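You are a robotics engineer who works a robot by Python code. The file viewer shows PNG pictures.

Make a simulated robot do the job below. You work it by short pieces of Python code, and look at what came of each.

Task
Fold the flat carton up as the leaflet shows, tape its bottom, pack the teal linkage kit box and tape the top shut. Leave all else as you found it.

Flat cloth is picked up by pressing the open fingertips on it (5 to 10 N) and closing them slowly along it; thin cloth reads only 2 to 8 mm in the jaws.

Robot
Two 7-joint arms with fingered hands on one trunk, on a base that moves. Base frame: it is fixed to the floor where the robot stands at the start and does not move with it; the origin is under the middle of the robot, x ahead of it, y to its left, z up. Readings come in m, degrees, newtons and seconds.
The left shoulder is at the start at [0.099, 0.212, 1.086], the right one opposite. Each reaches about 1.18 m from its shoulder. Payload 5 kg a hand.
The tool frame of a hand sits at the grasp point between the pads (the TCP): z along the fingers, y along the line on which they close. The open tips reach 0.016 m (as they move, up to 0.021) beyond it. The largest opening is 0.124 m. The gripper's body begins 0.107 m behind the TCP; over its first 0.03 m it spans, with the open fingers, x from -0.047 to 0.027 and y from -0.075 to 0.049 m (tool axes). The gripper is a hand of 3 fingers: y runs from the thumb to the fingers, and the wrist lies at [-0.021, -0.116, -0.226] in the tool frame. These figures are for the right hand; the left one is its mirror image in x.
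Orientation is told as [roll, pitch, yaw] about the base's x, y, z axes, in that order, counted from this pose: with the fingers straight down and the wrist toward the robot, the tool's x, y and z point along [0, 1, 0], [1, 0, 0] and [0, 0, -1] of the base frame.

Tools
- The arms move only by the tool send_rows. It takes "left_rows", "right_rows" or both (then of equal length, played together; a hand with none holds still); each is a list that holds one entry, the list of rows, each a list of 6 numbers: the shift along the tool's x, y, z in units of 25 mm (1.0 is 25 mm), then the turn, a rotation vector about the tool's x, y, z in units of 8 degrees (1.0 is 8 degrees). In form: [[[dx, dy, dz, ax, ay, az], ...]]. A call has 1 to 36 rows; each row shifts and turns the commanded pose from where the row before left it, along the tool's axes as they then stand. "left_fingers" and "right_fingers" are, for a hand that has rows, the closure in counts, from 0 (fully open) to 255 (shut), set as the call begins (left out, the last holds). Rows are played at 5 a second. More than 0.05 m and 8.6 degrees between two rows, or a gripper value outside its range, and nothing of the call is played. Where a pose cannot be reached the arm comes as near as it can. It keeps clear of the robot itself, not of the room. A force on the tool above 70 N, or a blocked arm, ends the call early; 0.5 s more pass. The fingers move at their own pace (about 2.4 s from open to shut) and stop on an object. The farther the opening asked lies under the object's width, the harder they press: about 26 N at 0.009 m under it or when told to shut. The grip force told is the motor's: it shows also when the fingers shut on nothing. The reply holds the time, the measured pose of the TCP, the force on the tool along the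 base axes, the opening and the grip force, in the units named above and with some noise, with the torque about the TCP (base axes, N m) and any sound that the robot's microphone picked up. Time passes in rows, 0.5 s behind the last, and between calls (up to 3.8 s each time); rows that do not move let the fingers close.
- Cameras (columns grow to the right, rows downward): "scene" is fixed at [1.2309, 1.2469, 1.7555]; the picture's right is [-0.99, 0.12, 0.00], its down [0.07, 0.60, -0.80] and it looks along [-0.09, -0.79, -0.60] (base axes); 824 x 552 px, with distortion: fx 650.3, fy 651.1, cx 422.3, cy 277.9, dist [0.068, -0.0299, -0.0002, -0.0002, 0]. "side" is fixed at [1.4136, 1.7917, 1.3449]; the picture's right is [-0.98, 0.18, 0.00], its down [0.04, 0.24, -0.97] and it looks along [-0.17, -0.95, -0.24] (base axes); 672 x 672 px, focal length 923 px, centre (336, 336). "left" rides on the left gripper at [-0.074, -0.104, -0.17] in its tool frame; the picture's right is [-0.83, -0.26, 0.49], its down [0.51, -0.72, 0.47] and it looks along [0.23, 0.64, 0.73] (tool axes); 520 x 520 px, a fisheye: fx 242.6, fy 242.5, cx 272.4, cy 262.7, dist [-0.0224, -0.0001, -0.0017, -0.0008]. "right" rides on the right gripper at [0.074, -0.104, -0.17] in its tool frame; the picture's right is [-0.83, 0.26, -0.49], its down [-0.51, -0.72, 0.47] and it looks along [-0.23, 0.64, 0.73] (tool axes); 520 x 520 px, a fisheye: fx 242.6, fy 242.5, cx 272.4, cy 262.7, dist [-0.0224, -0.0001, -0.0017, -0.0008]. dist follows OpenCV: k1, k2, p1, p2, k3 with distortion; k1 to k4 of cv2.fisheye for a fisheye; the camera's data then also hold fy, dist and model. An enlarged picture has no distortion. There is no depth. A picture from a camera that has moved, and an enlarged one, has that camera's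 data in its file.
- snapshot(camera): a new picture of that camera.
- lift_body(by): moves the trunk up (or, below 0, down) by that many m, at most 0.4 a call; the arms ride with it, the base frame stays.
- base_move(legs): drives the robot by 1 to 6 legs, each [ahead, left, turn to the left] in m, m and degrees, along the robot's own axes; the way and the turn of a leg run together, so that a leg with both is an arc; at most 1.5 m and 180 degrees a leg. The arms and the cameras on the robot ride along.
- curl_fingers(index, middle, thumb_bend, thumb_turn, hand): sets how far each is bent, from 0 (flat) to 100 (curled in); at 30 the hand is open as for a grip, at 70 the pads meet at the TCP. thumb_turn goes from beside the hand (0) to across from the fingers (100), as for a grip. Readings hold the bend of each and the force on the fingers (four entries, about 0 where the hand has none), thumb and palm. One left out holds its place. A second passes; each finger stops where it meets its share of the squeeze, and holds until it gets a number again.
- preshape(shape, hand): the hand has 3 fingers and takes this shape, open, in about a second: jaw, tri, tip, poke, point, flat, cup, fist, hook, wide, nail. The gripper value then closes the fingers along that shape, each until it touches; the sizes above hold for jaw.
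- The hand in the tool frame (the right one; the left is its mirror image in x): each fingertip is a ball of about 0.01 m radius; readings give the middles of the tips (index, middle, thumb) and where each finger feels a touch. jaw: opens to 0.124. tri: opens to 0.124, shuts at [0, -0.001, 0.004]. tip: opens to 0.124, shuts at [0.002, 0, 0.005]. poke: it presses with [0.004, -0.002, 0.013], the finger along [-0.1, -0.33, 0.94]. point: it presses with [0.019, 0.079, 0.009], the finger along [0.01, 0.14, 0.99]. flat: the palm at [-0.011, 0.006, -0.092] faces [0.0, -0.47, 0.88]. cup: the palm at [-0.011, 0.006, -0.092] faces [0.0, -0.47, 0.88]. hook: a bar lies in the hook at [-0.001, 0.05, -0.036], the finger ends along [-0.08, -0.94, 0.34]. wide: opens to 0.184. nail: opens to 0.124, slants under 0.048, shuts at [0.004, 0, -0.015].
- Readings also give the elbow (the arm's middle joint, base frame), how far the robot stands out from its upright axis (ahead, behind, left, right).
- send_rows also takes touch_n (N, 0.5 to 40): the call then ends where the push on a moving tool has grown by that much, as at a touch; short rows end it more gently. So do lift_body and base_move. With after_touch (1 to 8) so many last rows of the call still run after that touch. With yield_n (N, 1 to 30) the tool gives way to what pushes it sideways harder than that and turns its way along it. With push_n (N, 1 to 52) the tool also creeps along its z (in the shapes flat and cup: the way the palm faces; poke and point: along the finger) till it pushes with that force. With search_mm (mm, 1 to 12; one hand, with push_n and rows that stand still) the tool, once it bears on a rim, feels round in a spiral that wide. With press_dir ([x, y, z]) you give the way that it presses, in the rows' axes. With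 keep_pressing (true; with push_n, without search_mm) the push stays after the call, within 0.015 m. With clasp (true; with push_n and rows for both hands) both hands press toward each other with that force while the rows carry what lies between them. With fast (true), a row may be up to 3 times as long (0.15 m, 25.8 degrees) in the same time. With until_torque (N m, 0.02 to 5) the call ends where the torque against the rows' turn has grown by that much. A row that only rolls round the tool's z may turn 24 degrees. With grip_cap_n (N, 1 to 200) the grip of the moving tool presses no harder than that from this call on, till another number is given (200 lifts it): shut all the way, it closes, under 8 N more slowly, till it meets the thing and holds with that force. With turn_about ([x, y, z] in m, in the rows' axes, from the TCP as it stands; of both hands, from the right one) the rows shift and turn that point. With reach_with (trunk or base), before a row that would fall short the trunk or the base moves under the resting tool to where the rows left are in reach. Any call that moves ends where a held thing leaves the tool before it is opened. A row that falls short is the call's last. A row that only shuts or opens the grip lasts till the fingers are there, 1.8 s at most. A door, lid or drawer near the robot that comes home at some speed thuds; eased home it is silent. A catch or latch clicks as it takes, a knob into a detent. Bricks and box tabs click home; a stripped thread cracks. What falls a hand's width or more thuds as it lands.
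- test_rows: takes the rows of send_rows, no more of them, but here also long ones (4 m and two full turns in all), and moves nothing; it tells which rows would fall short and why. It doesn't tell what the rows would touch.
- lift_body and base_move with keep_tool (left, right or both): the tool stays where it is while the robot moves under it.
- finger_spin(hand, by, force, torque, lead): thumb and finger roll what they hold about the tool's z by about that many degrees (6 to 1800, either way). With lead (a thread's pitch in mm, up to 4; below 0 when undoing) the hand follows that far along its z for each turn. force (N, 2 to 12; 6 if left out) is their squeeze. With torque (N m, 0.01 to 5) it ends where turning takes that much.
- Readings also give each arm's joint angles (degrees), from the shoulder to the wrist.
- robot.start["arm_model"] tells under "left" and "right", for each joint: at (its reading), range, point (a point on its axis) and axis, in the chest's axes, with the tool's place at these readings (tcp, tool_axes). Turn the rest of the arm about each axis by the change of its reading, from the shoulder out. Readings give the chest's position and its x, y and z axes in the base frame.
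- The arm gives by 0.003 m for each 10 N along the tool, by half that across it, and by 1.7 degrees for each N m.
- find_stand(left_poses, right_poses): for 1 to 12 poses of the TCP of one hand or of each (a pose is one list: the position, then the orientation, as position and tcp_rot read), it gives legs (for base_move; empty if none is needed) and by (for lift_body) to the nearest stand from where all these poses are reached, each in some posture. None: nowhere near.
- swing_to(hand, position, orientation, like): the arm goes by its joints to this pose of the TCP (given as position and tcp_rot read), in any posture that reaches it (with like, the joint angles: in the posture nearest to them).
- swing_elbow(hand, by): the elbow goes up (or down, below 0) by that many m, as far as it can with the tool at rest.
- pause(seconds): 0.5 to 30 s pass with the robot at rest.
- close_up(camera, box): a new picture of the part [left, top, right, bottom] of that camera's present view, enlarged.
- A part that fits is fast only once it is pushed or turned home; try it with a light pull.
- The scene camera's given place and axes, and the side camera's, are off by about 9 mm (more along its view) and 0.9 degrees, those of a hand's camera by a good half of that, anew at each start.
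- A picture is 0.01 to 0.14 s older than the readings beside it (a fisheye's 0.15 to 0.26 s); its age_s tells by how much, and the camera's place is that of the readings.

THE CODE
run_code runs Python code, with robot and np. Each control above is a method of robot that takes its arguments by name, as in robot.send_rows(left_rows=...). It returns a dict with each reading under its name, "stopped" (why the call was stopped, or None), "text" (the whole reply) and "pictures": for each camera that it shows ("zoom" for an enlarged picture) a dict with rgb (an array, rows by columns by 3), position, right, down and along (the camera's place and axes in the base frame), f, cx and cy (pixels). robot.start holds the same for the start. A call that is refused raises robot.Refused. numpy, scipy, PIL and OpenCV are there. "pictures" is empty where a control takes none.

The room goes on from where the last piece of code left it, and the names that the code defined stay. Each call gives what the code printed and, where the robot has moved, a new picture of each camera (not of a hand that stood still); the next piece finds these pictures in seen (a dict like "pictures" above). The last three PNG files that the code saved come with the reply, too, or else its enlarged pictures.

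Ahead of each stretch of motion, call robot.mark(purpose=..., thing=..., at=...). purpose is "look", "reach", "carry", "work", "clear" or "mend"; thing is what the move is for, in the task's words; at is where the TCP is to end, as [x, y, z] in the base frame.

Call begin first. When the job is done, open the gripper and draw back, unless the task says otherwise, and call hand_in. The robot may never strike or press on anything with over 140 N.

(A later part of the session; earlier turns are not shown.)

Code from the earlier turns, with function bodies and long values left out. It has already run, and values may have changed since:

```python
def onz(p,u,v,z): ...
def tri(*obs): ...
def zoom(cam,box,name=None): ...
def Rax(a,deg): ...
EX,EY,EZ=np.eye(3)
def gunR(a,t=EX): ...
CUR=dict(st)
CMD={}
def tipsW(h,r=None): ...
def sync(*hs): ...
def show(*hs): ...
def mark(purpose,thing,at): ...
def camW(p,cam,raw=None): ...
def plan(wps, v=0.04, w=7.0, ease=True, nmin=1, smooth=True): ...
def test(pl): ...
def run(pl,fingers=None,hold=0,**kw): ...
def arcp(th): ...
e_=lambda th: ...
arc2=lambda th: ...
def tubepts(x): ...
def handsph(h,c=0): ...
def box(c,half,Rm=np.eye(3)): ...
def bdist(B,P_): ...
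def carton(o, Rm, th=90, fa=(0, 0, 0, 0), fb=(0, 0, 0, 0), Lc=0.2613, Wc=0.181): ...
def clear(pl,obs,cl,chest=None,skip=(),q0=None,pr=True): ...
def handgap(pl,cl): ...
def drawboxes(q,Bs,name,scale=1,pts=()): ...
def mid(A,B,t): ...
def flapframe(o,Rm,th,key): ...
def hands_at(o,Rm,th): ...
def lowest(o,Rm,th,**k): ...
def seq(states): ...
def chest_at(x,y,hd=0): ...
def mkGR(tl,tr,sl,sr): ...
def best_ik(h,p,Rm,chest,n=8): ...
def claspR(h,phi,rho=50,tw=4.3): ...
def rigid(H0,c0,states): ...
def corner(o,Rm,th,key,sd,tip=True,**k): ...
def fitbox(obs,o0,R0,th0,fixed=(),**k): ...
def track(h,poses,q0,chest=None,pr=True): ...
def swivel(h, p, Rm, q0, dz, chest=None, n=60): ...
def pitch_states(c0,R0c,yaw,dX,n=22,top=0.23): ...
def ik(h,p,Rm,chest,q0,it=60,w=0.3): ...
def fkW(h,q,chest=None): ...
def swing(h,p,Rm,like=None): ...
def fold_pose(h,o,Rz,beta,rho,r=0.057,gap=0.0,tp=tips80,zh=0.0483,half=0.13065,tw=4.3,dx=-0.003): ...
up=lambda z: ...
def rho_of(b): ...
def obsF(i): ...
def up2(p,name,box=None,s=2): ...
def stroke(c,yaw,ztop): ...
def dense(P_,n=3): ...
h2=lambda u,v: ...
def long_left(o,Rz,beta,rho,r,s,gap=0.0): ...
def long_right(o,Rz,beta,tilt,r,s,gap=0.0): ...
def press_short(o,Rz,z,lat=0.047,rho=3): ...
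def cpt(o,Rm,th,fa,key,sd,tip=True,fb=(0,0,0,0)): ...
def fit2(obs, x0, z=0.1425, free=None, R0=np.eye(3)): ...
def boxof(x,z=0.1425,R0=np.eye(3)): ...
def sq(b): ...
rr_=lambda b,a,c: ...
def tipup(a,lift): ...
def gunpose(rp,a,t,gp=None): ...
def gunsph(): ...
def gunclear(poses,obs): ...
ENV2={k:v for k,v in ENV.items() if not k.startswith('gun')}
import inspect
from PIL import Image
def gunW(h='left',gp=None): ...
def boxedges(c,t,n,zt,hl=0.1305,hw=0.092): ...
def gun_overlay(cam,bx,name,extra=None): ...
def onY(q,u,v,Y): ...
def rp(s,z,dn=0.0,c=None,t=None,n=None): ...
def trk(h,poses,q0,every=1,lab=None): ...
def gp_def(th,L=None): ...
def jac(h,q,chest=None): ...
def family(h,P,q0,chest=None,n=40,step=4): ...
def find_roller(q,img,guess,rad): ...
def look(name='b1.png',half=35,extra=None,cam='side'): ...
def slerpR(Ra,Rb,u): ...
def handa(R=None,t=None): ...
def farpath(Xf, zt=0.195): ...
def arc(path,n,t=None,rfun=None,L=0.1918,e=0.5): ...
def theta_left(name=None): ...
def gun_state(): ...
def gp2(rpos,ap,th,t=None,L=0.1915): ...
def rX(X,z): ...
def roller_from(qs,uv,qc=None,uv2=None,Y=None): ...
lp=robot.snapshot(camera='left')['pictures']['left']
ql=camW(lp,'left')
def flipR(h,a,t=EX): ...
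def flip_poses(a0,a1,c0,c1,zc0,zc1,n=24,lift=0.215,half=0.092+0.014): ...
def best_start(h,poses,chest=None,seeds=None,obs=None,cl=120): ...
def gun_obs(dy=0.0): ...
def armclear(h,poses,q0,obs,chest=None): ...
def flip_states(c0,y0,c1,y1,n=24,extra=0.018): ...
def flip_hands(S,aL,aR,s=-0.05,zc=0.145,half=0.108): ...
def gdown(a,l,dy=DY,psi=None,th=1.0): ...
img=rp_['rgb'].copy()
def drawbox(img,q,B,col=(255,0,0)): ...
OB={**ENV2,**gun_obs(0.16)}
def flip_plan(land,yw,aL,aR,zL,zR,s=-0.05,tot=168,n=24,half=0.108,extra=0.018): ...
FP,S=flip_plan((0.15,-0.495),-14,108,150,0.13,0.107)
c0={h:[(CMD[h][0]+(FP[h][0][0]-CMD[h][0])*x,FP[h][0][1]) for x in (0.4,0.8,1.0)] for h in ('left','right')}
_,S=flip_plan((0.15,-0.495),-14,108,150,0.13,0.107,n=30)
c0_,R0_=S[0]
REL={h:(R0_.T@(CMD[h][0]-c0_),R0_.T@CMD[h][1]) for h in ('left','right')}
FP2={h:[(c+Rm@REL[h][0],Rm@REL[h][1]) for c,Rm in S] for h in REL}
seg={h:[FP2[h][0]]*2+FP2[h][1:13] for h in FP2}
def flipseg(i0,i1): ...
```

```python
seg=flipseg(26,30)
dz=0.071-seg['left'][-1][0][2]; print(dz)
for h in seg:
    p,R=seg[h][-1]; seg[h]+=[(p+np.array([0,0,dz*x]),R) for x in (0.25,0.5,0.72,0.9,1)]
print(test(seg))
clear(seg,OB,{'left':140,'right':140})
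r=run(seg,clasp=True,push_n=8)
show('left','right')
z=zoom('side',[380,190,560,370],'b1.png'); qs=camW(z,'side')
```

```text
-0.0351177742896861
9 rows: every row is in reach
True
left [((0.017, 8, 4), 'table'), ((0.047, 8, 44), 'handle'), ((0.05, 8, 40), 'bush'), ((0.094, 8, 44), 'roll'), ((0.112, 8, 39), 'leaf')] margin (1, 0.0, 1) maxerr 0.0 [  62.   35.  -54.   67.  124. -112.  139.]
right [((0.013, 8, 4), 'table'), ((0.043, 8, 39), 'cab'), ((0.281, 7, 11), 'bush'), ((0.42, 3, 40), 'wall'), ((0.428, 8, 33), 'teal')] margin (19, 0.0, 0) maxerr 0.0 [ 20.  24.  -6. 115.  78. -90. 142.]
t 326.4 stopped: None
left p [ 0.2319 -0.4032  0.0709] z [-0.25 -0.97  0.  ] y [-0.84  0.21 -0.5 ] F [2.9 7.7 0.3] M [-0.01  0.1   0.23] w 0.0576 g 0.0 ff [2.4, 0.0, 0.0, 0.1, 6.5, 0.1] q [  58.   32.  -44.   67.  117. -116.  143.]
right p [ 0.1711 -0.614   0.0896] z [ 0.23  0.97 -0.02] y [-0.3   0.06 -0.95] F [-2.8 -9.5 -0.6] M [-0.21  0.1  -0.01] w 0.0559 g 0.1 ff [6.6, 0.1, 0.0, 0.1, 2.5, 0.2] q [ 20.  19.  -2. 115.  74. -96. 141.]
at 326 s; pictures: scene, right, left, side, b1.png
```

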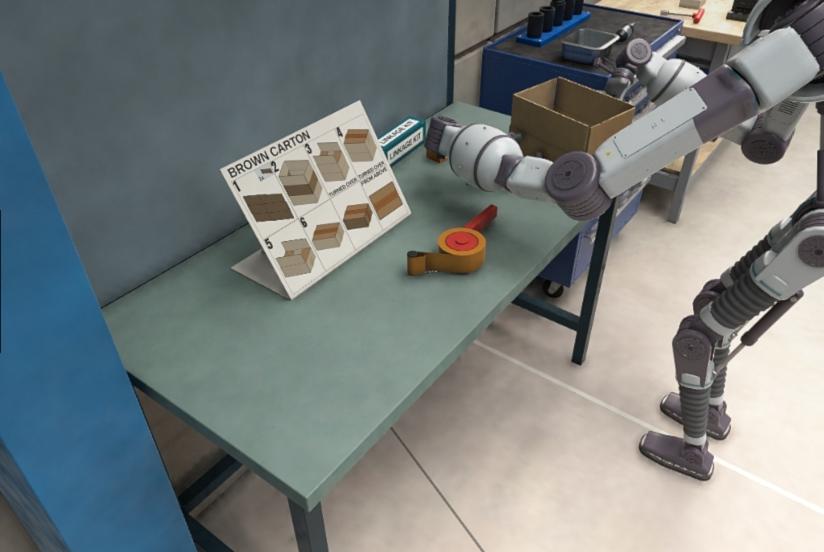

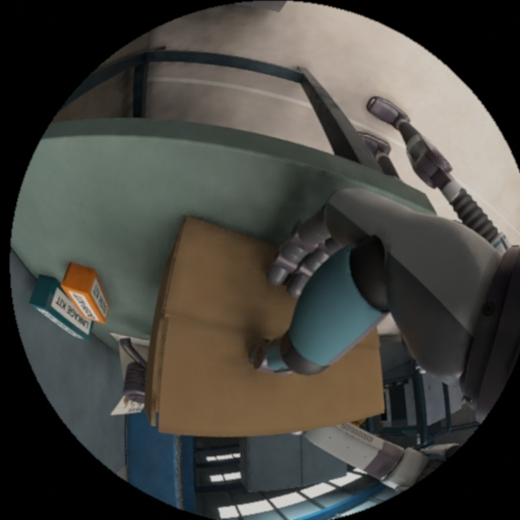

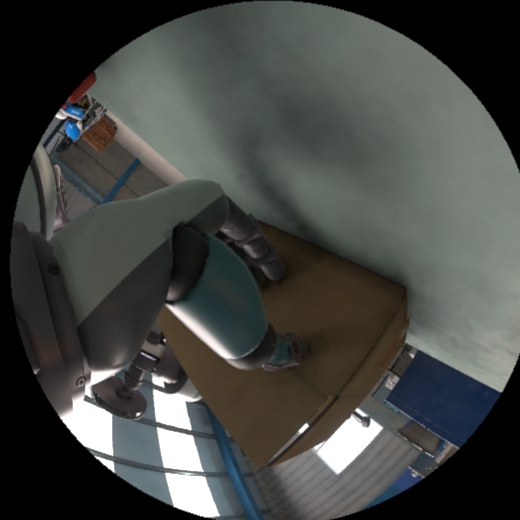

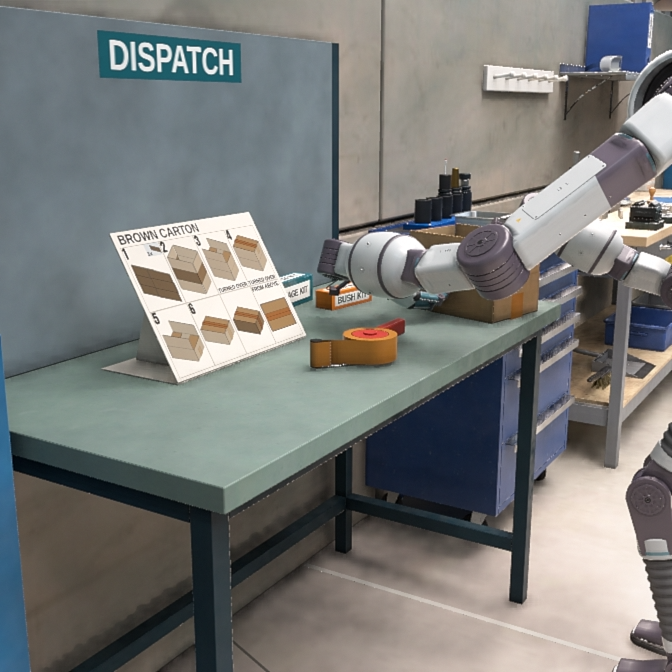

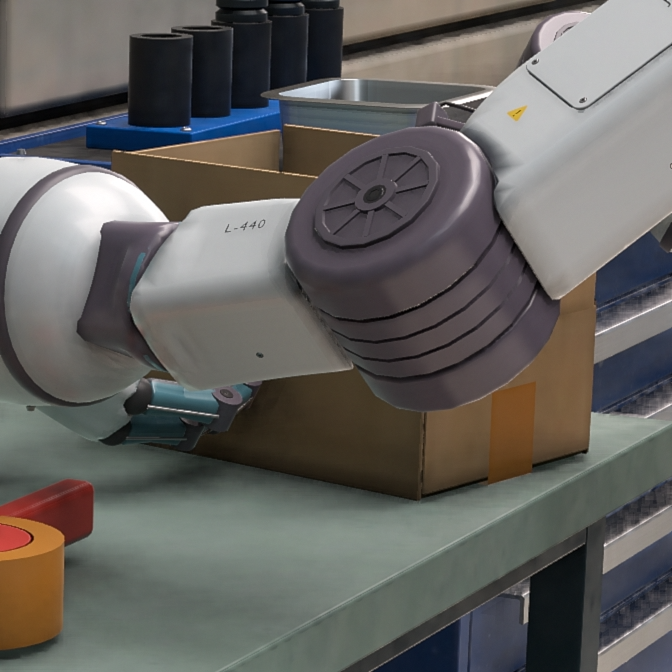

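```python
print('bottom corners',onz(qs,421,498,0),onz(qs,588,452,0))
zc=zoom('scene',[495,60,655,170],'b2.png'); qc=camW(zc,'scene')
print(tipsW('left'),tipsW('right'))
t_=Rax(EZ,-14)@EX; n_=np.cross(EZ,t_)
for d in (0.04,0.06,0.075):
    seg={h:[(CMD[h][0]-n_*d+np.array([0.01,0,0]),CMD[h][1])] for h in ('left','right')}
    print(d); clear(seg,OB,{'left':140,'right':140})
```

```text
bottom corners [ 0.0611 -0.3934  0.    ] [ 0.0174 -0.5793  0.    ]
[[ 0.2031 -0.4011  0.0436]
 [ 0.1907 -0.3982  0.0643]
 [ 0.2644 -0.4158  0.0919]] [[ 0.1689 -0.6089  0.0506]
 [ 0.1459 -0.6049  0.0583]
 [ 0.1824 -0.6126  0.1267]]
0.04
left [((0.017, 0, 4), 'table'), ((0.035, 0, 40), 'bush'), ((0.042, 0, 44), 'handle'), ((0.119, 0, 44), 'roll'), ((0.136, 0, 39), 'teal')] margin (2, 0.0, 0) maxerr 0.0 [  58.   30.  -46.   68.  118. -113.  144.]
right [((0.013, 0, 4), 'table'), ((0.033, 0, 39), 'cab'), ((0.303, 0, 11), 'bush'), ((0.431, 0, 40), 'wall'), ((0.449, 0, 33), 'teal')] margin (18, 0.0, 0) maxerr 0.0 [ 19.  22.   0. 114.  78. -97. 139.]
0.06
left [((0.017, 0, 4), 'table'), ((0.036, 0, 40), 'bush'), ((0.045, 0, 44), 'handle'), ((0.128, 0, 45), 'roll'), ((0.142, 0, 39), 'teal')] margin (3, 0.0, 0) maxerr 0.0 [  58.   29.  -46.   70.  118. -112.  146.]
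right [((0.02, 0, 6), 'table'), ((0.024, 0, 40), 'cab'), ((0.318, 0, 11), 'bush'), ((0.442, 0, 40), 'wall'), ((0.464, 0, 33), 'teal')] margin (18, 0.0, 0) maxerr 0.0 [ 18.  23.   2. 114.  80. -97. 138.]
0.075
left [((0.017, 0, 4), 'table'), ((0.038, 0, 40), 'bush'), ((0.049, 0, 44), 'handle'), ((0.128, 0, 45), 'roll'), ((0.147, 0, 39), 'teal')] margin (4, 0.0, 0) maxerr 0.0 [  58.   29.  -46.   71.  118. -111.  147.]
right [((0.019, 0, 40), 'cab'), ((0.023, 0, 7), 'table'), ((0.33, 0, 11), 'bush'), ((0.45, 0, 40), 'wall'), ((0.475, 0, 33), 'teal')] margin (17, 0.0, 0) maxerr 0.0 [ 17.  24.   3. 114.  81. -98. 137.]
at 326 s; pictures: b2.png
```

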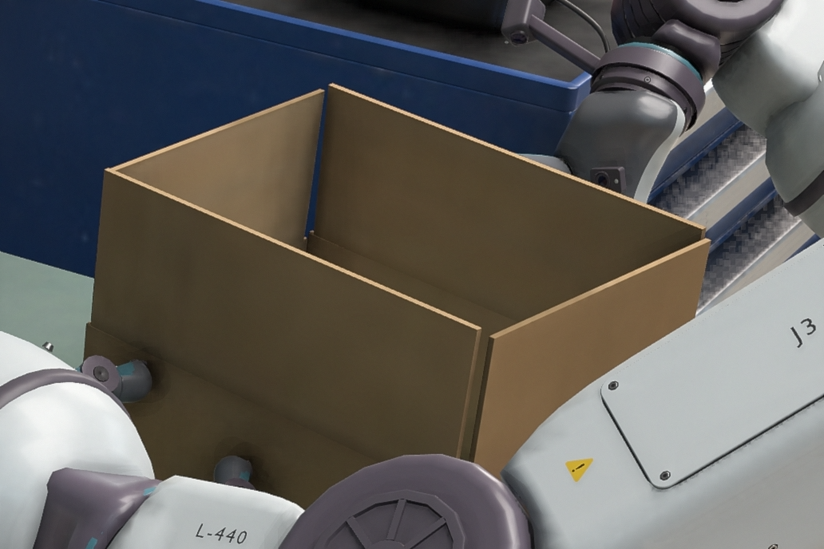

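```python
for cx,cy,yw in ((0.15,-0.575,-13.3),(0.14,-0.575,-13.3),(0.135,-0.57,-13.3),(0.14,-0.58,-11),(0.13,-0.575,-11)):
    t_=Rax(EZ,yw)@EX; n_=np.cross(EZ,t_); c_=np.array([cx,cy,0]); out=[]
    for hand_a,zt in ((-18,0.085),(-9,0.075)):
        R_=gunR(hand_a,t_)[0]; p_=c_+t_*(0.134+0.017+0.191)+n_*0.005; p_[2]=zt
        out.append((p_,R_))
    print(cx,cy,yw,'corners',[np.round((c_+a*0.134*t_+b*0.092*n_)[:2],3) for a,b in ((-1,-1),(1,-1))],end=' '); clear({'left':out},{k:ENV2[k] for k in ('bush','table','wall')},{'left':220},chest=chest_at(-0.30,-0.546,0))
print(onz(qc,105,170,0.193),onz(qc,331,85,0.193),onz(qc,480,328,0.193),onz(qc,705,228,0.193))
```

```text
0.15 -0.575 -13.3 corners [array([-0.002, -0.634]), array([ 0.259, -0.695])] left [((0.005, 1, 4), 'table'), ((0.017, 0, 40), 'wall'), ((0.03, 1, 34), 'bush')] margin (23, 0.0, 0) maxerr 0.0 [ 67.  12. -45.  54.  93. -86. 105.]
0.14 -0.575 -13.3 corners [array([-0.012, -0.634]), array([ 0.249, -0.695])] left [((0.005, 1, 4), 'table'), ((0.027, 0, 40), 'wall'), ((0.027, 1, 34), 'bush')] margin (24, 0.0, 0) maxerr 0.0 [ 66.  13. -45.  57.  93. -86. 107.]
0.135 -0.57 -13.3 corners [array([-0.017, -0.629]), array([ 0.244, -0.69 ])] left [((0.005, 1, 4), 'table'), ((0.021, 1, 34), 'bush'), ((0.032, 0, 40), 'wall')] margin (24, 0.0, 0) maxerr 0.0 [ 65.  14. -44.  58.  93. -86. 107.]
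0.14 -0.58 -11 corners [array([-0.009, -0.645]), array([ 0.254, -0.696])] left [((0.005, 1, 4), 'table'), ((0.018, 1, 34), 'bush'), ((0.03, 0, 40), 'wall')] margin (25, 0.0, 0) maxerr 0.0 [ 65.  14. -44.  59.  93. -84. 109.]
0.13 -0.575 -11 corners [array([-0.019, -0.64 ]), array([ 0.244, -0.691])] left [((0.005, 1, 4), 'table'), ((0.011, 1, 34), 'bush'), ((0.04, 0, 40), 'wall')] margin (25, 0.0, 0) maxerr 0.0 [ 64.  16. -44.  62.  93. -84. 110.]
[ 0.3071 -0.4439  0.193 ] [ 0.2635 -0.6243  0.193 ] [ 0.0601 -0.3809  0.193 ] [ 0.016  -0.5593  0.193 ]
at 326 s; pictures: none, as the robot has not moved
```

```python
D=np.array([-0.02,-0.069,-0.003]); u=np.arange(1,7)/6; u=0.5-0.5*np.cos(np.pi*u)
seg={h:[(CMD[h][0]+D*x,CMD[h][1]) for x in u] for h in ('left','right')}
print(test(seg)); clear(seg,OB,{'left':140,'right':140})
mark('carry','carton: set it down where it is packed and taped',seg['left'][-1][0])
r=run(seg,clasp=True,push_n=5)
show('left','right')
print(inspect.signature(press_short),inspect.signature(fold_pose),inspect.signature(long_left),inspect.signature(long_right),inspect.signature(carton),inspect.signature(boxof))
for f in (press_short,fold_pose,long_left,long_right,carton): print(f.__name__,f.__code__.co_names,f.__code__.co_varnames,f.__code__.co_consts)
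```

```text
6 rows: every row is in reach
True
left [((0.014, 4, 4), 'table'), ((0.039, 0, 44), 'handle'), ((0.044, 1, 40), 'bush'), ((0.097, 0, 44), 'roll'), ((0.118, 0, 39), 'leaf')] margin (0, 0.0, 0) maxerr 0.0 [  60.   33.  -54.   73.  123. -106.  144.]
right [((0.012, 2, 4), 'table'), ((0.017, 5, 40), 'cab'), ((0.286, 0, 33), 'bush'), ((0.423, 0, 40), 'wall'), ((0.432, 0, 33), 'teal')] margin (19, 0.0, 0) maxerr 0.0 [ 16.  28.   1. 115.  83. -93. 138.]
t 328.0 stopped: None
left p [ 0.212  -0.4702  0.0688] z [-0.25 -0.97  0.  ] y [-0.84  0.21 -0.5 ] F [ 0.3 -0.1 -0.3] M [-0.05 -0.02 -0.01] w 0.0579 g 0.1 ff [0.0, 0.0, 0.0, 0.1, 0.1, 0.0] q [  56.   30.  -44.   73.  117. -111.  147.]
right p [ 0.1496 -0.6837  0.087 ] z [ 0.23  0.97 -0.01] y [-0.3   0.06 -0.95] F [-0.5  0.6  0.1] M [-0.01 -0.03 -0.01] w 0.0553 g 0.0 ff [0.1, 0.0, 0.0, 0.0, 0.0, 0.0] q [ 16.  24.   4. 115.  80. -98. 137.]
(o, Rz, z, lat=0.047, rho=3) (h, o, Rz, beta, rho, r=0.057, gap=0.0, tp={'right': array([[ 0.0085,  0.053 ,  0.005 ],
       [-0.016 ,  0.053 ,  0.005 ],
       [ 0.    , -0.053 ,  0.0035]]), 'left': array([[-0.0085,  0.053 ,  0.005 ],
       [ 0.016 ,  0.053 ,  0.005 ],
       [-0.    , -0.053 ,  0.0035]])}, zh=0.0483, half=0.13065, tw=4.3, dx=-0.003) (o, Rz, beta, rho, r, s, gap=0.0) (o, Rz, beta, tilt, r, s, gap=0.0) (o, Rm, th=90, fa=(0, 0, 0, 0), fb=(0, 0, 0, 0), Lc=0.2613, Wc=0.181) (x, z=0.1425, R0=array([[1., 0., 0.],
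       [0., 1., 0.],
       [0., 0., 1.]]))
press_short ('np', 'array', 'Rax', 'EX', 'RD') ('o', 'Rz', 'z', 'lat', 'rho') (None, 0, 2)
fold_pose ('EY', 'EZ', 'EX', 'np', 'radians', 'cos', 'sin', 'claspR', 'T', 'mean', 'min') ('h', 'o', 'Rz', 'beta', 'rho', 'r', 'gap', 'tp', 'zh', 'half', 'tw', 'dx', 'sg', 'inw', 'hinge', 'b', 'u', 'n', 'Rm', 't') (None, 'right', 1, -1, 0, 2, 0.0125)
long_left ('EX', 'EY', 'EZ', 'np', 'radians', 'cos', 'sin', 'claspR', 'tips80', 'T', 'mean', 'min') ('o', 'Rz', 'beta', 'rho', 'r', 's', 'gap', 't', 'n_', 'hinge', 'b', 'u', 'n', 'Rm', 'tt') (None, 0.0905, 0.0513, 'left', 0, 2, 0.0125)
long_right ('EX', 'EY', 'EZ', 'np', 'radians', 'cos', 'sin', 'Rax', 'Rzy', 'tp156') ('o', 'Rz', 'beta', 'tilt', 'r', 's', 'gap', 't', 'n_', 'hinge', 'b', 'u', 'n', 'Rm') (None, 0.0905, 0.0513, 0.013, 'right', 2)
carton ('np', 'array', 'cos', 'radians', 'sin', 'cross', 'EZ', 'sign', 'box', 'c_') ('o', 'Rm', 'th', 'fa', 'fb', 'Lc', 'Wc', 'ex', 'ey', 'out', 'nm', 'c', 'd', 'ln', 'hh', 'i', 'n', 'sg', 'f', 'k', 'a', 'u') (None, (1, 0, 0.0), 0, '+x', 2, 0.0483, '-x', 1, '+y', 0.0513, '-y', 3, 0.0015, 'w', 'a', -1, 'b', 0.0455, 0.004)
at 328 s; pictures: scene, right, left, side
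```

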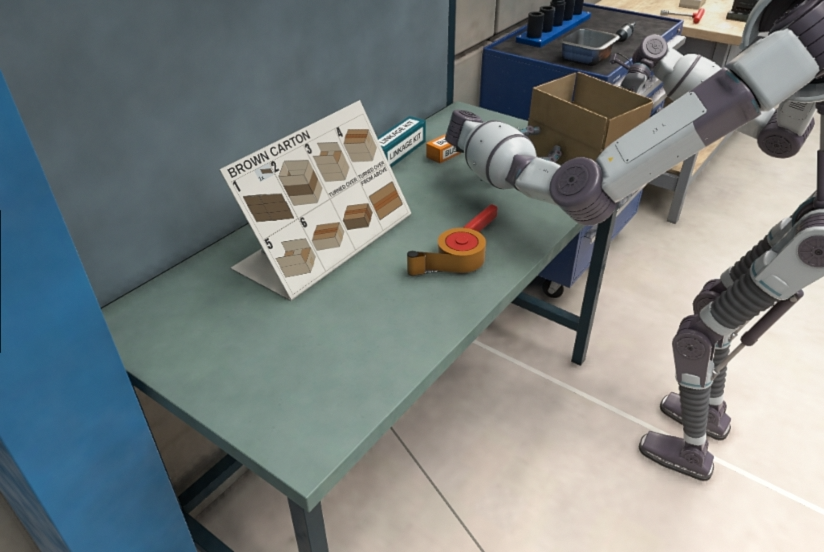

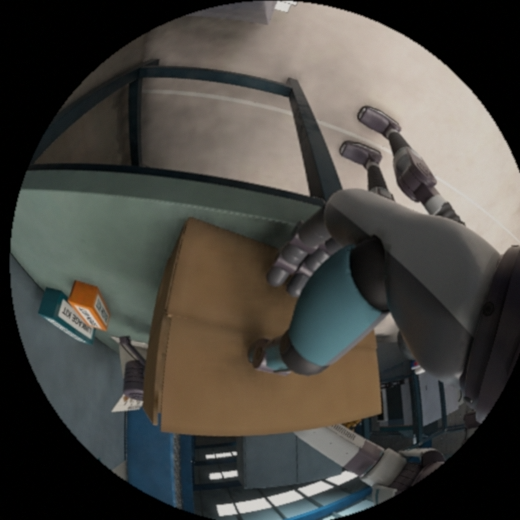

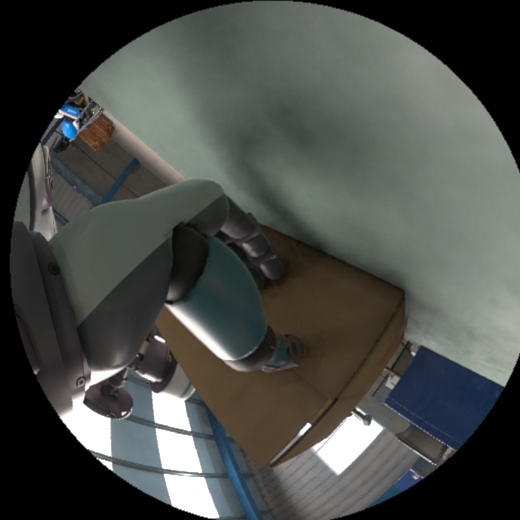

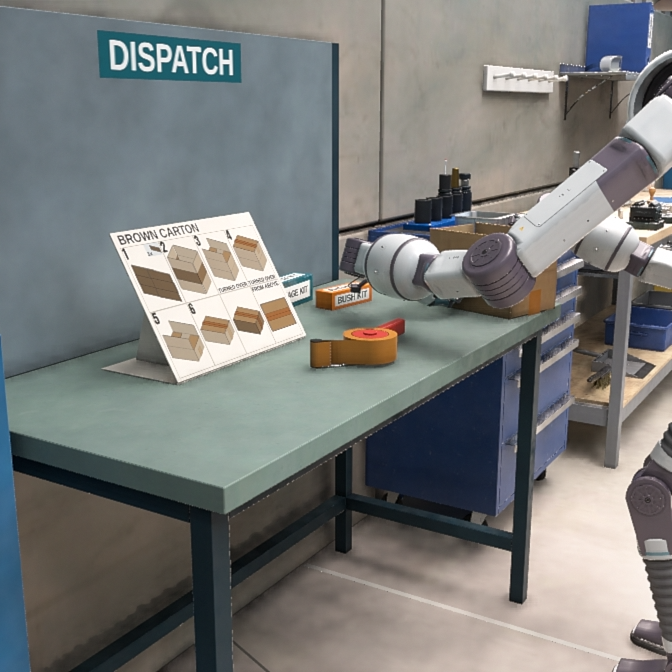

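```python
zc=zoom('scene',[515,60,665,160],'b2.png'); qc=camW(zc,'scene')
zs=zoom('side',[420,200,580,360],'b1.png'); qs=camW(zs,'side')
zk=zoom('scene',[370,100,490,180],'b3.png'); qk=camW(zk,'scene')
Image.fromarray(drawbox(zk['rgb'].copy(),qk,ENV2['teal'])).save('b3.png'); print(ENV2['teal'])
```

```text
(array([ 0.582, -0.285,  0.035]), array([0.0275, 0.11  , 0.035 ]), array([[ 0.9971, -0.0767,  0.    ],
       [ 0.0767,  0.9971,  0.    ],
       [ 0.    ,  0.    ,  1.    ]]))
at 328 s; pictures: b2.png, b1.png, b3.png
```

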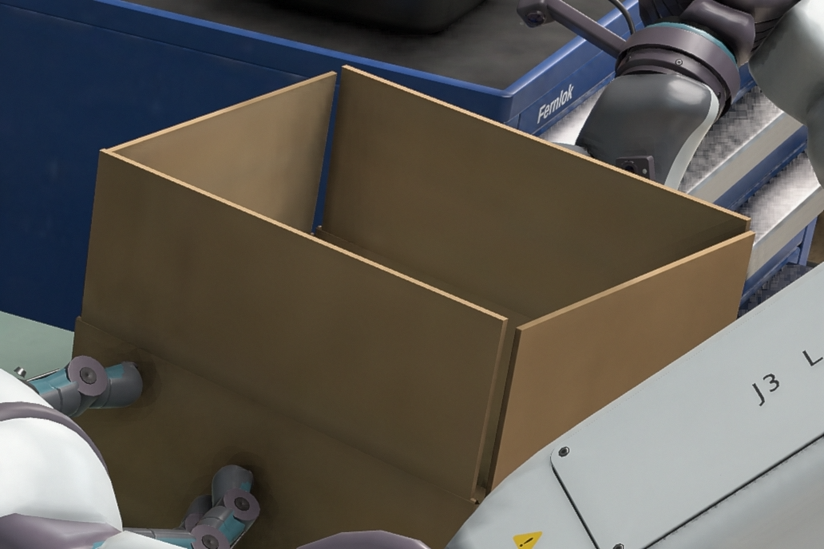

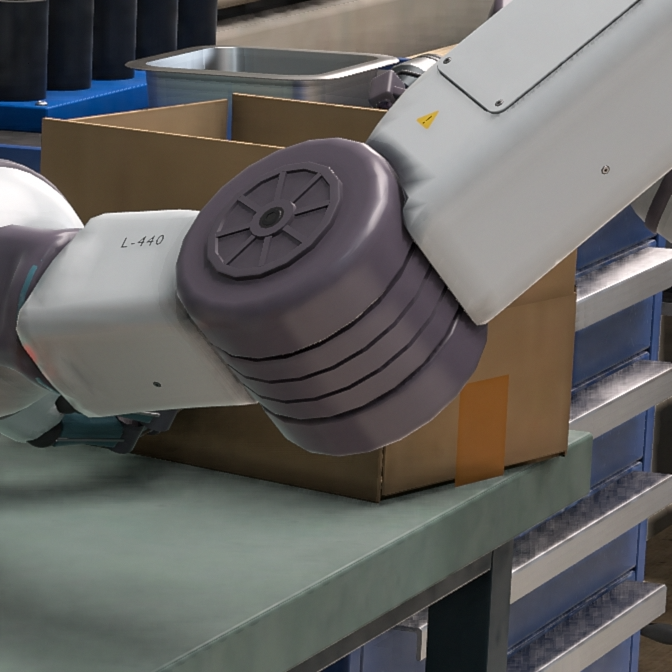

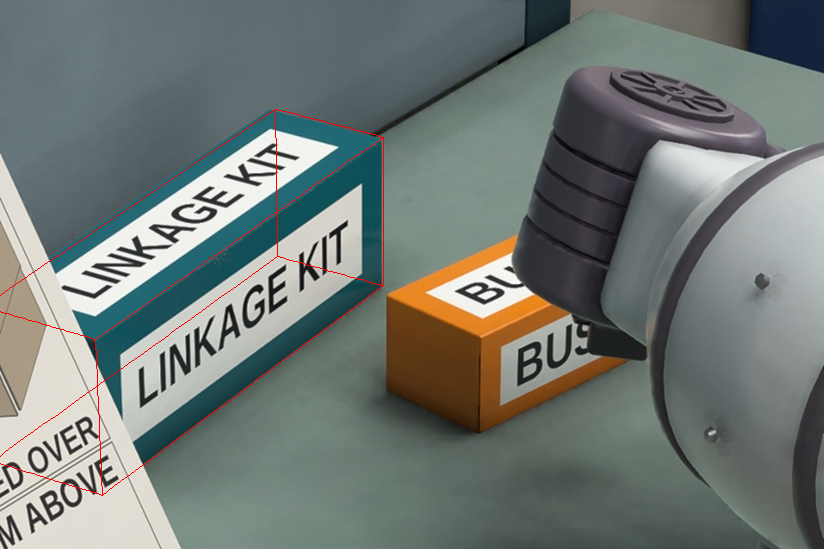

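```python
a1,e=tri((qc,100,150),(qs,42,119)); a2,e2=tri((qc,343,66),(qs,233,95)); print(a1,e,a2,e2)
zt=(a1[2]+a2[2])/2
C4=np.array([onz(qc,*uv,zt) for uv in ((100,150),(343,66),(505,321),(749,219))]); print(C4)
cT=C4.mean(0); cT[2]=0; d=(C4[0]-C4[2]+C4[1]-C4[3]); yawT=np.degrees(np.arctan2(d[1],d[0])); tT=Rax(EZ,yawT)@EX; nT=np.cross(EZ,tT)
print(cT,yawT,'bottom corner',onz(qs,380,501,0),cT-0.131*tT+0.092*nT)
print('wall foot',onz(qk,384,134,0),onz(qk,520,62,0))
Sx=handsph('left',105); print(np.round(Sx,3) if not isinstance(Sx,tuple) else [np.round(x,3) for x in Sx])
```

```text
[ 0.2852 -0.5112  0.1946] [0.0005, 0.0005] [ 0.236  -0.6856  0.1944] [0.0003, 0.0003]
[[ 0.2847 -0.5116  0.1945]
 [ 0.2356 -0.6855  0.1945]
 [ 0.0394 -0.442   0.1945]
 [-0.0088 -0.6175  0.1945]]
[ 0.1377 -0.5641  0.    ] -15.678558187394184 bottom corner [ 0.0414 -0.4564  0.    ] [ 0.0365 -0.4402  0.    ]
wall foot [ 0.654  -0.5238  0.    ] [ 0.6481 -0.6279  0.    ]
[[-0.009  0.036 -0.115  0.014]
 [-0.009  0.044 -0.1    0.014]
 [-0.009  0.051 -0.085  0.014]
 [-0.009  0.059 -0.07   0.014]
 [-0.009  0.067 -0.055  0.014]
 [-0.009  0.067 -0.055  0.012]
 [-0.009  0.064 -0.042  0.012]
 [-0.009  0.062 -0.029  0.012]
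 [-0.009  0.059 -0.017  0.012]
 [-0.009  0.059 -0.017  0.01 ]
 [-0.009  0.053 -0.006  0.01 ]
 [-0.009  0.046  0.005  0.01 ]
 [ 0.016  0.036 -0.115  0.014]
 [ 0.016  0.044 -0.1    0.014]
 [ 0.016  0.051 -0.085  0.014]
 [ 0.016  0.059 -0.07   0.014]
 [ 0.016  0.067 -0.055  0.014]
 [ 0.016  0.067 -0.055  0.012]
 [ 0.016  0.064 -0.042  0.012]
 [ 0.016  0.062 -0.029  0.012]
 [ 0.016  0.059 -0.017  0.012]
 [ 0.016  0.059 -0.017  0.01 ]
 [ 0.016  0.053 -0.006  0.01 ]
 [ 0.016  0.046  0.005  0.01 ]
 [-0.    -0.037 -0.12   0.02 ]
 [-0.    -0.044 -0.1    0.02 ]
 [-0.    -0.051 -0.08   0.02 ]
 [-0.    -0.058 -0.06   0.02 ]
 [-0.    -0.058 -0.06   0.014]
 [-0.    -0.056 -0.042  0.014]
 [-0.    -0.054 -0.025  0.014]
 [-0.    -0.054 -0.025  0.011]
 [-0.    -0.051 -0.011  0.011]
 [-0.    -0.047  0.003  0.011]
 [ 0.005  0.02  -0.12   0.03 ]
 [ 0.007 -0.005 -0.135  0.03 ]
 [ 0.008 -0.03  -0.15   0.03 ]
 [ 0.01  -0.055 -0.165  0.03 ]
 [ 0.012 -0.08  -0.18   0.03 ]
 [ 0.021 -0.116 -0.226  0.055]
 [-0.074 -0.104 -0.17   0.02 ]
 [-0.037 -0.102 -0.18   0.02 ]
 [-0.    -0.1   -0.19   0.02 ]]
at 328 s; pictures: none, as the robot has not moved
```

```python
def Rfrom(z,y):
    z=np.array(z,float); z/=np.linalg.norm(z); y=np.array(y,float); y-=z*(y@z); y/=np.linalg.norm(y); return np.column_stack([np.cross(y,z),y,z])
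def cp_(s,lat,z): return np.array([cT[0],cT[1],0])+s*tT+lat*nT+np.array([0,0,z])
def carton_obs(bn=0,bf=0,bl=0,br=0):
    Rc=Rax(EZ,yawT); O={}
    O['wL']=(cp_(0,0.0905,0.052),np.array([0.131,0.0015,0.052]),Rc); O['wR']=(cp_(0,-0.0905,0.052),np.array([0.131,0.0015,0.052]),Rc)
    O['wN']=(cp_(-0.1307,0,0.051),np.array([0.0015,0.09,0.051]),Rc); O['wF']=(cp_(0.1307,0,0.051),np.array([0.0015,0.09,0.051]),Rc)
    for k,hp,inw,b,ln in (('fN',cp_(-0.1307,0,0.1011),tT,bn,0.088),('fF',cp_(0.1307,0,0.1011),-tT,bf,0.088),('fL',cp_(0,0.0905,0.1041),-nT,bl,0.129),('fR',cp_(0,-0.0905,0.1041),nT,br,0.129)):
        u=EZ*np.cos(np.radians(b))+inw*np.sin(np.radians(b)); ax=np.cross(EZ,inw)
        O[k]=(hp+u*0.0453,np.array([ln,0.0453,0.0015]),np.column_stack([ax,u,np.cross(ax,u)]))
    return O
kx=Rax(EZ,4.4)@EX; ky=np.cross(EZ,kx); TL=np.radians(12)
RK=Rfrom(-EZ*np.cos(TL)+kx*np.sin(TL),kx)
pK=np.array([0.582,-0.285,0.054])-kx*0.002-ky*0.003
sync('left','right'); p0,R0=CMD['left']; pr,Rr=CMD['right']
preK=(pK+np.array([-0.012,0,0.065]),RK)
Rm1=gunR(-20,tT)[0]; Rm2=Rax(EX,-35)@gunR(45,EX)[0]
print(Rm2[:,2])
Rm2=Rax(EX,35)@gunR(45,EX)[0]; print(Rm2[:,2])
wL=[(p0+nT*0.03+np.array([0,0,0.025]),R0),(p0+nT*0.08+np.array([0.03,0,0.11]),Rm1),(np.array([0.42,-0.33,0.21]),Rm2),preK]
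tl=np.radians(45); RwR=Rfrom(-EZ*np.cos(tl)+tT*np.sin(tl),nT)
waitR=(cp_(-0.20,-0.01,0.21),RwR)
wR=[(pr-nT*0.03+np.array([-0.01,0,0.03]),Rr),(cp_(-0.10,-0.18,0.18),slerpR(Rr,RwR,0.35)),(cp_(-0.19,-0.11,0.215),slerpR(Rr,RwR,0.75)),waitR]
pl=plan({'left':wL,'right':wR},v=0.04,w=7.5)
print(len(pl['left']),test(pl))
OBk={**OB,**carton_obs()}
clear(pl,OBk,{'left':115,'right':140})
Q=trk('left',pl['left'],CUR['left_joint angles'],every=3); print(np.round(Q[-1]))
Q=trk('right',pl['right'],CUR['right_joint angles'],every=3); print(np.round(Q[-1]))
W2={'wall':(np.array([0.704,0,0.5]),np.array([0.05,0.75,0.6]),np.eye(3))}
clear({'left':[preK,((pK+preK[0])/2+[0.004,0,0],RK),(pK,RK)]},{**W2,'teal':ENV2['teal'],'bush':ENV2['bush'],'leaf':ENV2['leaf']},{'left':115},q0={'left':Q[-1]*0+np.array([50,30,-10,60,10,-50,10])})
```

```text
[ 0.     -0.8192  0.5736]
[ 0.     -0.8192 -0.5736]
29 rows: right hand would fall short: row 9, 10, 11, 12, 13, 14, 15, 16, 17, 18, 19, 20, 21, 22, 23, 24, 25, 26, 27, 28, 29 (row 9: joint 4 at its end (1 is at the shoulder); short by 0.016 m and 7.0 degrees; no clear posture reaches the last pose from here; it does with the base -0.2 m ahead and 0.0 to the left; with reach_with the robot looks for a place from which the rows are in reach)
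left fingertips at the last pose, as now bent (base frame): [[1.148, -0.5, 0.97], [1.163, -0.481, 0.97], [1.092, -0.447, 0.956]]
right fingertips at the last pose, as now bent (base frame): [[0.531, -0.206, 1.052], [0.541, -0.22, 1.069], [0.47, -0.252, 1.058]]
29 False
left [((0.012, 0, 23), 'wL'), ((0.016, 0, 33), 'fL'), ((0.022, 0, 4), 'table'), ((0.024, 28, 4), 'wall'), ((0.036, 28, 33), 'teal')] margin (3, 0.0, 1) maxerr 0.0 [ 80.  36. -68.  75.  34. -54.  49.]
right [((0.017, 0, 11), 'wR'), ((0.017, 0, 33), 'fR'), ((0.025, 0, 40), 'cab'), ((0.033, 0, 8), 'table'), ((0.046, 12, 23), 'fN')] margin (0, 0.0, 6) maxerr 0.237 [ 36.   6. -72. 144. 156. 114. 156.]
0 [  56.   31.  -45.   73.  118. -112.  147.]
3 [  59.   35.  -43.   77.  118. -110.  140.]
6 [  60.   39.  -41.   83.  114. -105.  128.]
9 [ 61.  42. -39.  86. 106. -99. 115.]
12 [ 65.  44. -40.  89.  93. -92. 104.]
15 [ 67.  45. -41.  90.  81. -82.  93.]
18 [ 68.  45. -43.  90.  69. -72.  83.]
21 [ 74.  42. -50.  85.  58. -71.  68.]
24 [ 77.  39. -57.  80.  46. -65.  56.]
27 [ 78.  36. -63.  75.  34. -56.  48.]
[ 78.  36. -63.  75.  32. -55.  47.]
0 [ 15.  25.   5. 116.  82. -98. 137.]
3 [  7.  25.  13. 127.  88. -96. 153.]
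6 [   1.    3.   29.  141.   84. -109.  172.]
9 [  -1.  -17.   40.  144.   80. -115.  172.]
12 [  -5.  -23.   44.  144.   81. -115.  172.]
15 [-32. -23.  22. 144.  85. -80. 172.]
18 [-46. -23.   2. 144.  80. -56. 172.]
21 [-56. -23. -20. 144.  69. -33. 172.]
24 [-64. -23. -37. 144.  62. -16. 172.]
27 [-66. -23. -43. 144.  65. -10. 172.]
[-66. -23. -44. 144.  65.  -9. 172.]
left [((0.004, 2, 23), 'teal'), ((0.006, 2, 4), 'wall'), ((0.024, 2, 30), 'bush'), ((0.182, 2, 43), 'leaf')] margin (37, 0.0, 1) maxerr 0.0 [ 58.  14. -17.  68.  10. -58.  15.]
at 328 s; pictures: scene, side
```

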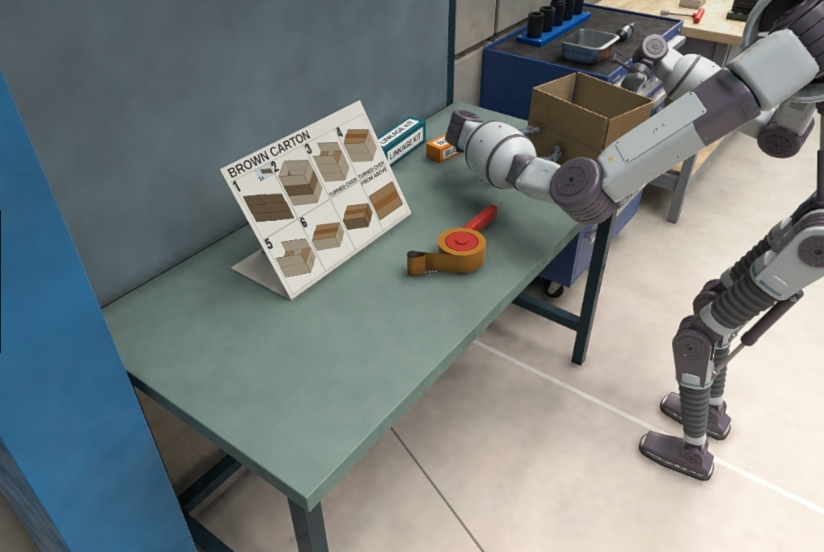

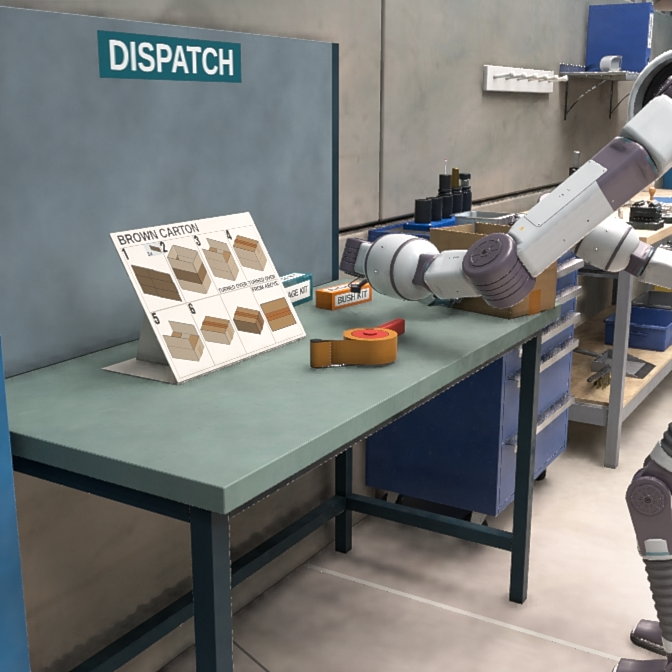

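```python
def RrightSide(a,tilt):  # right hand rolled by a, then tilted down by tilt about t
    return Rax(tT,-tilt)@flipR('right',a,tT)
print(RrightSide(90,60)[:,2])
wR=[(pr-nT*0.025+np.array([0,0,0.03]),Rr),(cp_(0.05,-0.15,0.18),RrightSide(25,10)),(cp_(0.06,-0.17,0.235),RrightSide(65,35)),(cp_(0.05,-0.17,0.26),RrightSide(85,60))]
pl=plan({'left':wL,'right':wR},v=0.04,w=7.5)
print(len(pl['left']),test(pl))
clear(pl,OBk,{'left':115,'right':140})
Q=trk('right',pl['right'],CUR['right_joint angles'],every=4); print(np.round(Q[-1]))
print(armclear('left',pl['left'],CUR['left_joint angles'],OBk)[0],armclear('right',pl['right'],CUR['right_joint angles'],OBk)[0])
```

```text
[ 0.1351  0.4814 -0.866 ]
28 rows: right hand would fall short: row 25, 27 (row 25: joint 4 at its end (1 is at the shoulder); short by 0.004 m and 3.0 degrees; the last pose is in reach with the trunk moved by -0.25 m; with reach_with the robot looks for a place from which the rows are in reach)
left fingertips at the last pose, as now bent (base frame): [[1.148, -0.5, 0.97], [1.163, -0.482, 0.97], [1.092, -0.447, 0.956]]
right fingertips at the last pose, as now bent (base frame): [[0.527, -0.553, 1.108], [0.509, -0.564, 1.097], [0.485, -0.49, 1.109]]
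28 False
left [((0.014, 0, 23), 'wL'), ((0.017, 0, 33), 'fL'), ((0.023, 0, 4), 'table'), ((0.024, 27, 4), 'wall'), ((0.036, 27, 33), 'teal')] margin (3, 0.0, 1) maxerr 0.0 [ 80.  36. -67.  75.  34. -54.  49.]
right [((0.015, 0, 33), 'fR'), ((0.016, 0, 11), 'wR'), ((0.027, 0, 40), 'cab'), ((0.034, 0, 7), 'table'), ((0.069, 0, 33), 'fF')] margin (0, 0.0, 21) maxerr 0.013 [ 34.  61. -15. 144.  48. -83.  86.]
0 [ 16.  25.   5. 116.  82. -98. 138.]
4 [ 14.  30.   8. 127.  75. -92. 129.]
8 [ 11.  33.   9. 135.  63. -84. 116.]
12 [ 13.  39.   7. 138.  57. -82. 106.]
16 [ 14.  44.   5. 142.  50. -78.  96.]
20 [ 20.  50.   0. 143.  48. -81.  91.]
24 [ 27.  55.  -7. 144.  48. -85.  86.]
[ 32.  57. -12. 144.  47. -86.  83.]
[('handle', (0.059, 0, 4)), ('table', (0.089, 0, 4)), ('bush', (0.097, 0, 1))] [('cab', (0.051, 0, 1)), ('fR', (0.201, 0, 1)), ('table', (0.207, 0, 4))]
at 328 s; pictures: scene, side
```

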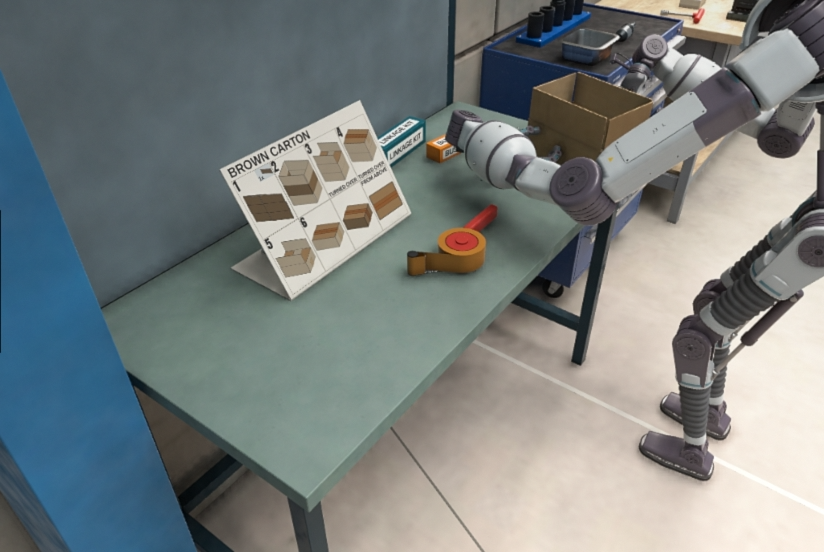

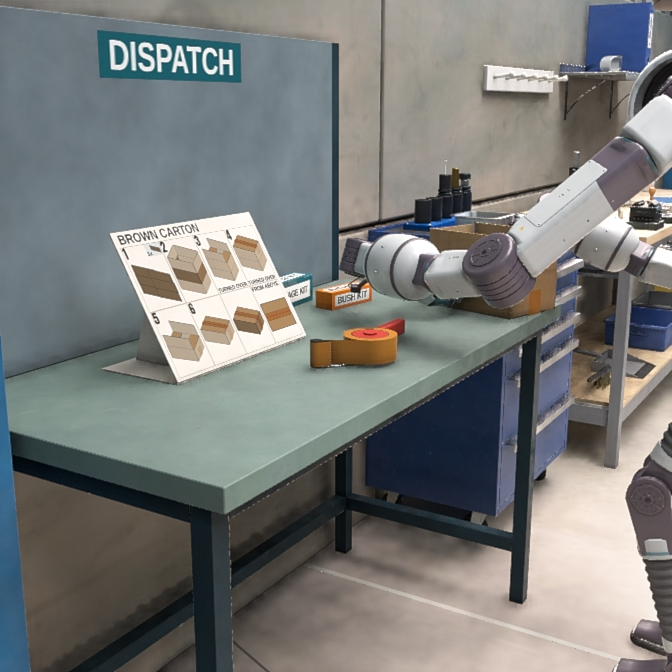

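```python
wR=[(pr-nT*0.025+np.array([0,0,0.03]),Rr),(cp_(0.06,-0.15,0.17),RrightSide(15,10)),(cp_(0.09,-0.16,0.225),RrightSide(40,35))]
pl=plan({'left':wL,'right':wR},v=0.04,w=7.5)
print(len(pl['left']),test(pl))
clear(pl,OBk,{'left':115,'right':140})
mark('reach','teal linkage kit box',preK[0])
r=run(pl,fingers={'left':158},hold=1)
show('left','right')
lp=robot.snapshot(camera='left')['pictures']['left']; ql=camW(lp,'left')
img=lp['rgb'].copy(); drawbox(img,ql,ENV2['teal']); drawbox(img,ql,(np.array([0.654,-0.3,0.0]),np.array([0,0.3,0]),np.eye(3)),(255,255,0)); Image.fromarray(img).resize((1040,1040)).save('b1.png')
z=zoom('side',[255,205,385,335],'b2.png'); qs=camW(z,'side')
```

```text
Traceback (most recent call last):
  File "code179", line 2, in <module>
    pl=plan({'left':wL,'right':wR},v=0.04,w=7.5)
  File "code15", line 12, in plan
    c=[max(1e-3,*[max(np.linalg.norm(W_[h][i+1][0]-W_[h][i][0])/v,ang(W_[h][i][1],W_[h][i+1][1])/w) for h in hs]) for i in range(m-1)]
                                     ~~~~~^^^^^
IndexError: list index out of range
at 328 s; pictures: none, as the robot has not moved
```

```python
wR=[(pr-nT*0.025+np.array([0,0,0.03]),Rr),(cp_(0.06,-0.15,0.17),RrightSide(15,10)),(cp_(0.08,-0.158,0.21),RrightSide(32,27)),(cp_(0.09,-0.16,0.225),RrightSide(40,35))]
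pl=plan({'left':wL,'right':wR},v=0.04,w=7.5)
ok=test(pl); print(len(pl['left']),ok)
clear(pl,OBk,{'left':115,'right':140})
assert ok
mark('reach','teal linkage kit box',preK[0])
r=run(pl,fingers={'left':158},hold=1)
show('left','right')
lp=robot.snapshot(camera='left')['pictures']['left']; ql=camW(lp,'left')
img=lp['rgb'].copy(); drawbox(img,ql,ENV2['teal']); drawbox(img,ql,(np.array([0.654,-0.3,0.0]),np.array([0,0.3,0]),np.eye(3)),(255,255,0)); Image.fromarray(img).resize((1040,1040)).save('b1.png')
z=zoom('side',[255,205,385,335],'b2.png'); qs=camW(z,'side')
```

```text
28 rows: every row is in reach
28 True
left [((0.014, 0, 23), 'wL'), ((0.017, 0, 33), 'fL'), ((0.023, 0, 4), 'table'), ((0.024, 27, 4), 'wall'), ((0.036, 27, 33), 'teal')] margin (3, 0.0, 1) maxerr 0.0 [ 80.  36. -67.  75.  34. -54.  49.]
right [((0.015, 0, 33), 'fR'), ((0.016, 0, 11), 'wR'), ((0.027, 0, 40), 'cab'), ((0.034, 0, 7), 'table'), ((0.069, 0, 33), 'fF')] margin (8, 0.0, 22) maxerr 0.0 [ 30.  52. -10. 136.  57. -88. 123.]
t 334.3 stopped: None
left p [ 0.5688 -0.2877  0.1175] z [ 0.21  0.01 -0.98] y [0.98 0.08 0.21] F [ 0.6 -1.2 -0.6] M [0.02 0.03 0.  ] w 0.0675 g 0.1 ff [0.0, 0.0, 0.1, 0.1, 0.1, 0.0] q [ 80.  36. -68.  74.  34. -53.  49.]
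right p [ 0.182  -0.7425  0.2245] z [ 0.22  0.79 -0.58] y [ 0.5  -0.6  -0.63] F [-1.  -0.7  0.1] M [ 0.   -0.05  0.01] w 0.0553 g 0.0 ff [0.0, 0.0, 0.1, 0.0, 0.0, 0.1] q [ 29.  44.  -5. 136.  54. -96. 118.]
at 334 s; pictures: scene, right, left, side, b1.png, b2.png
```

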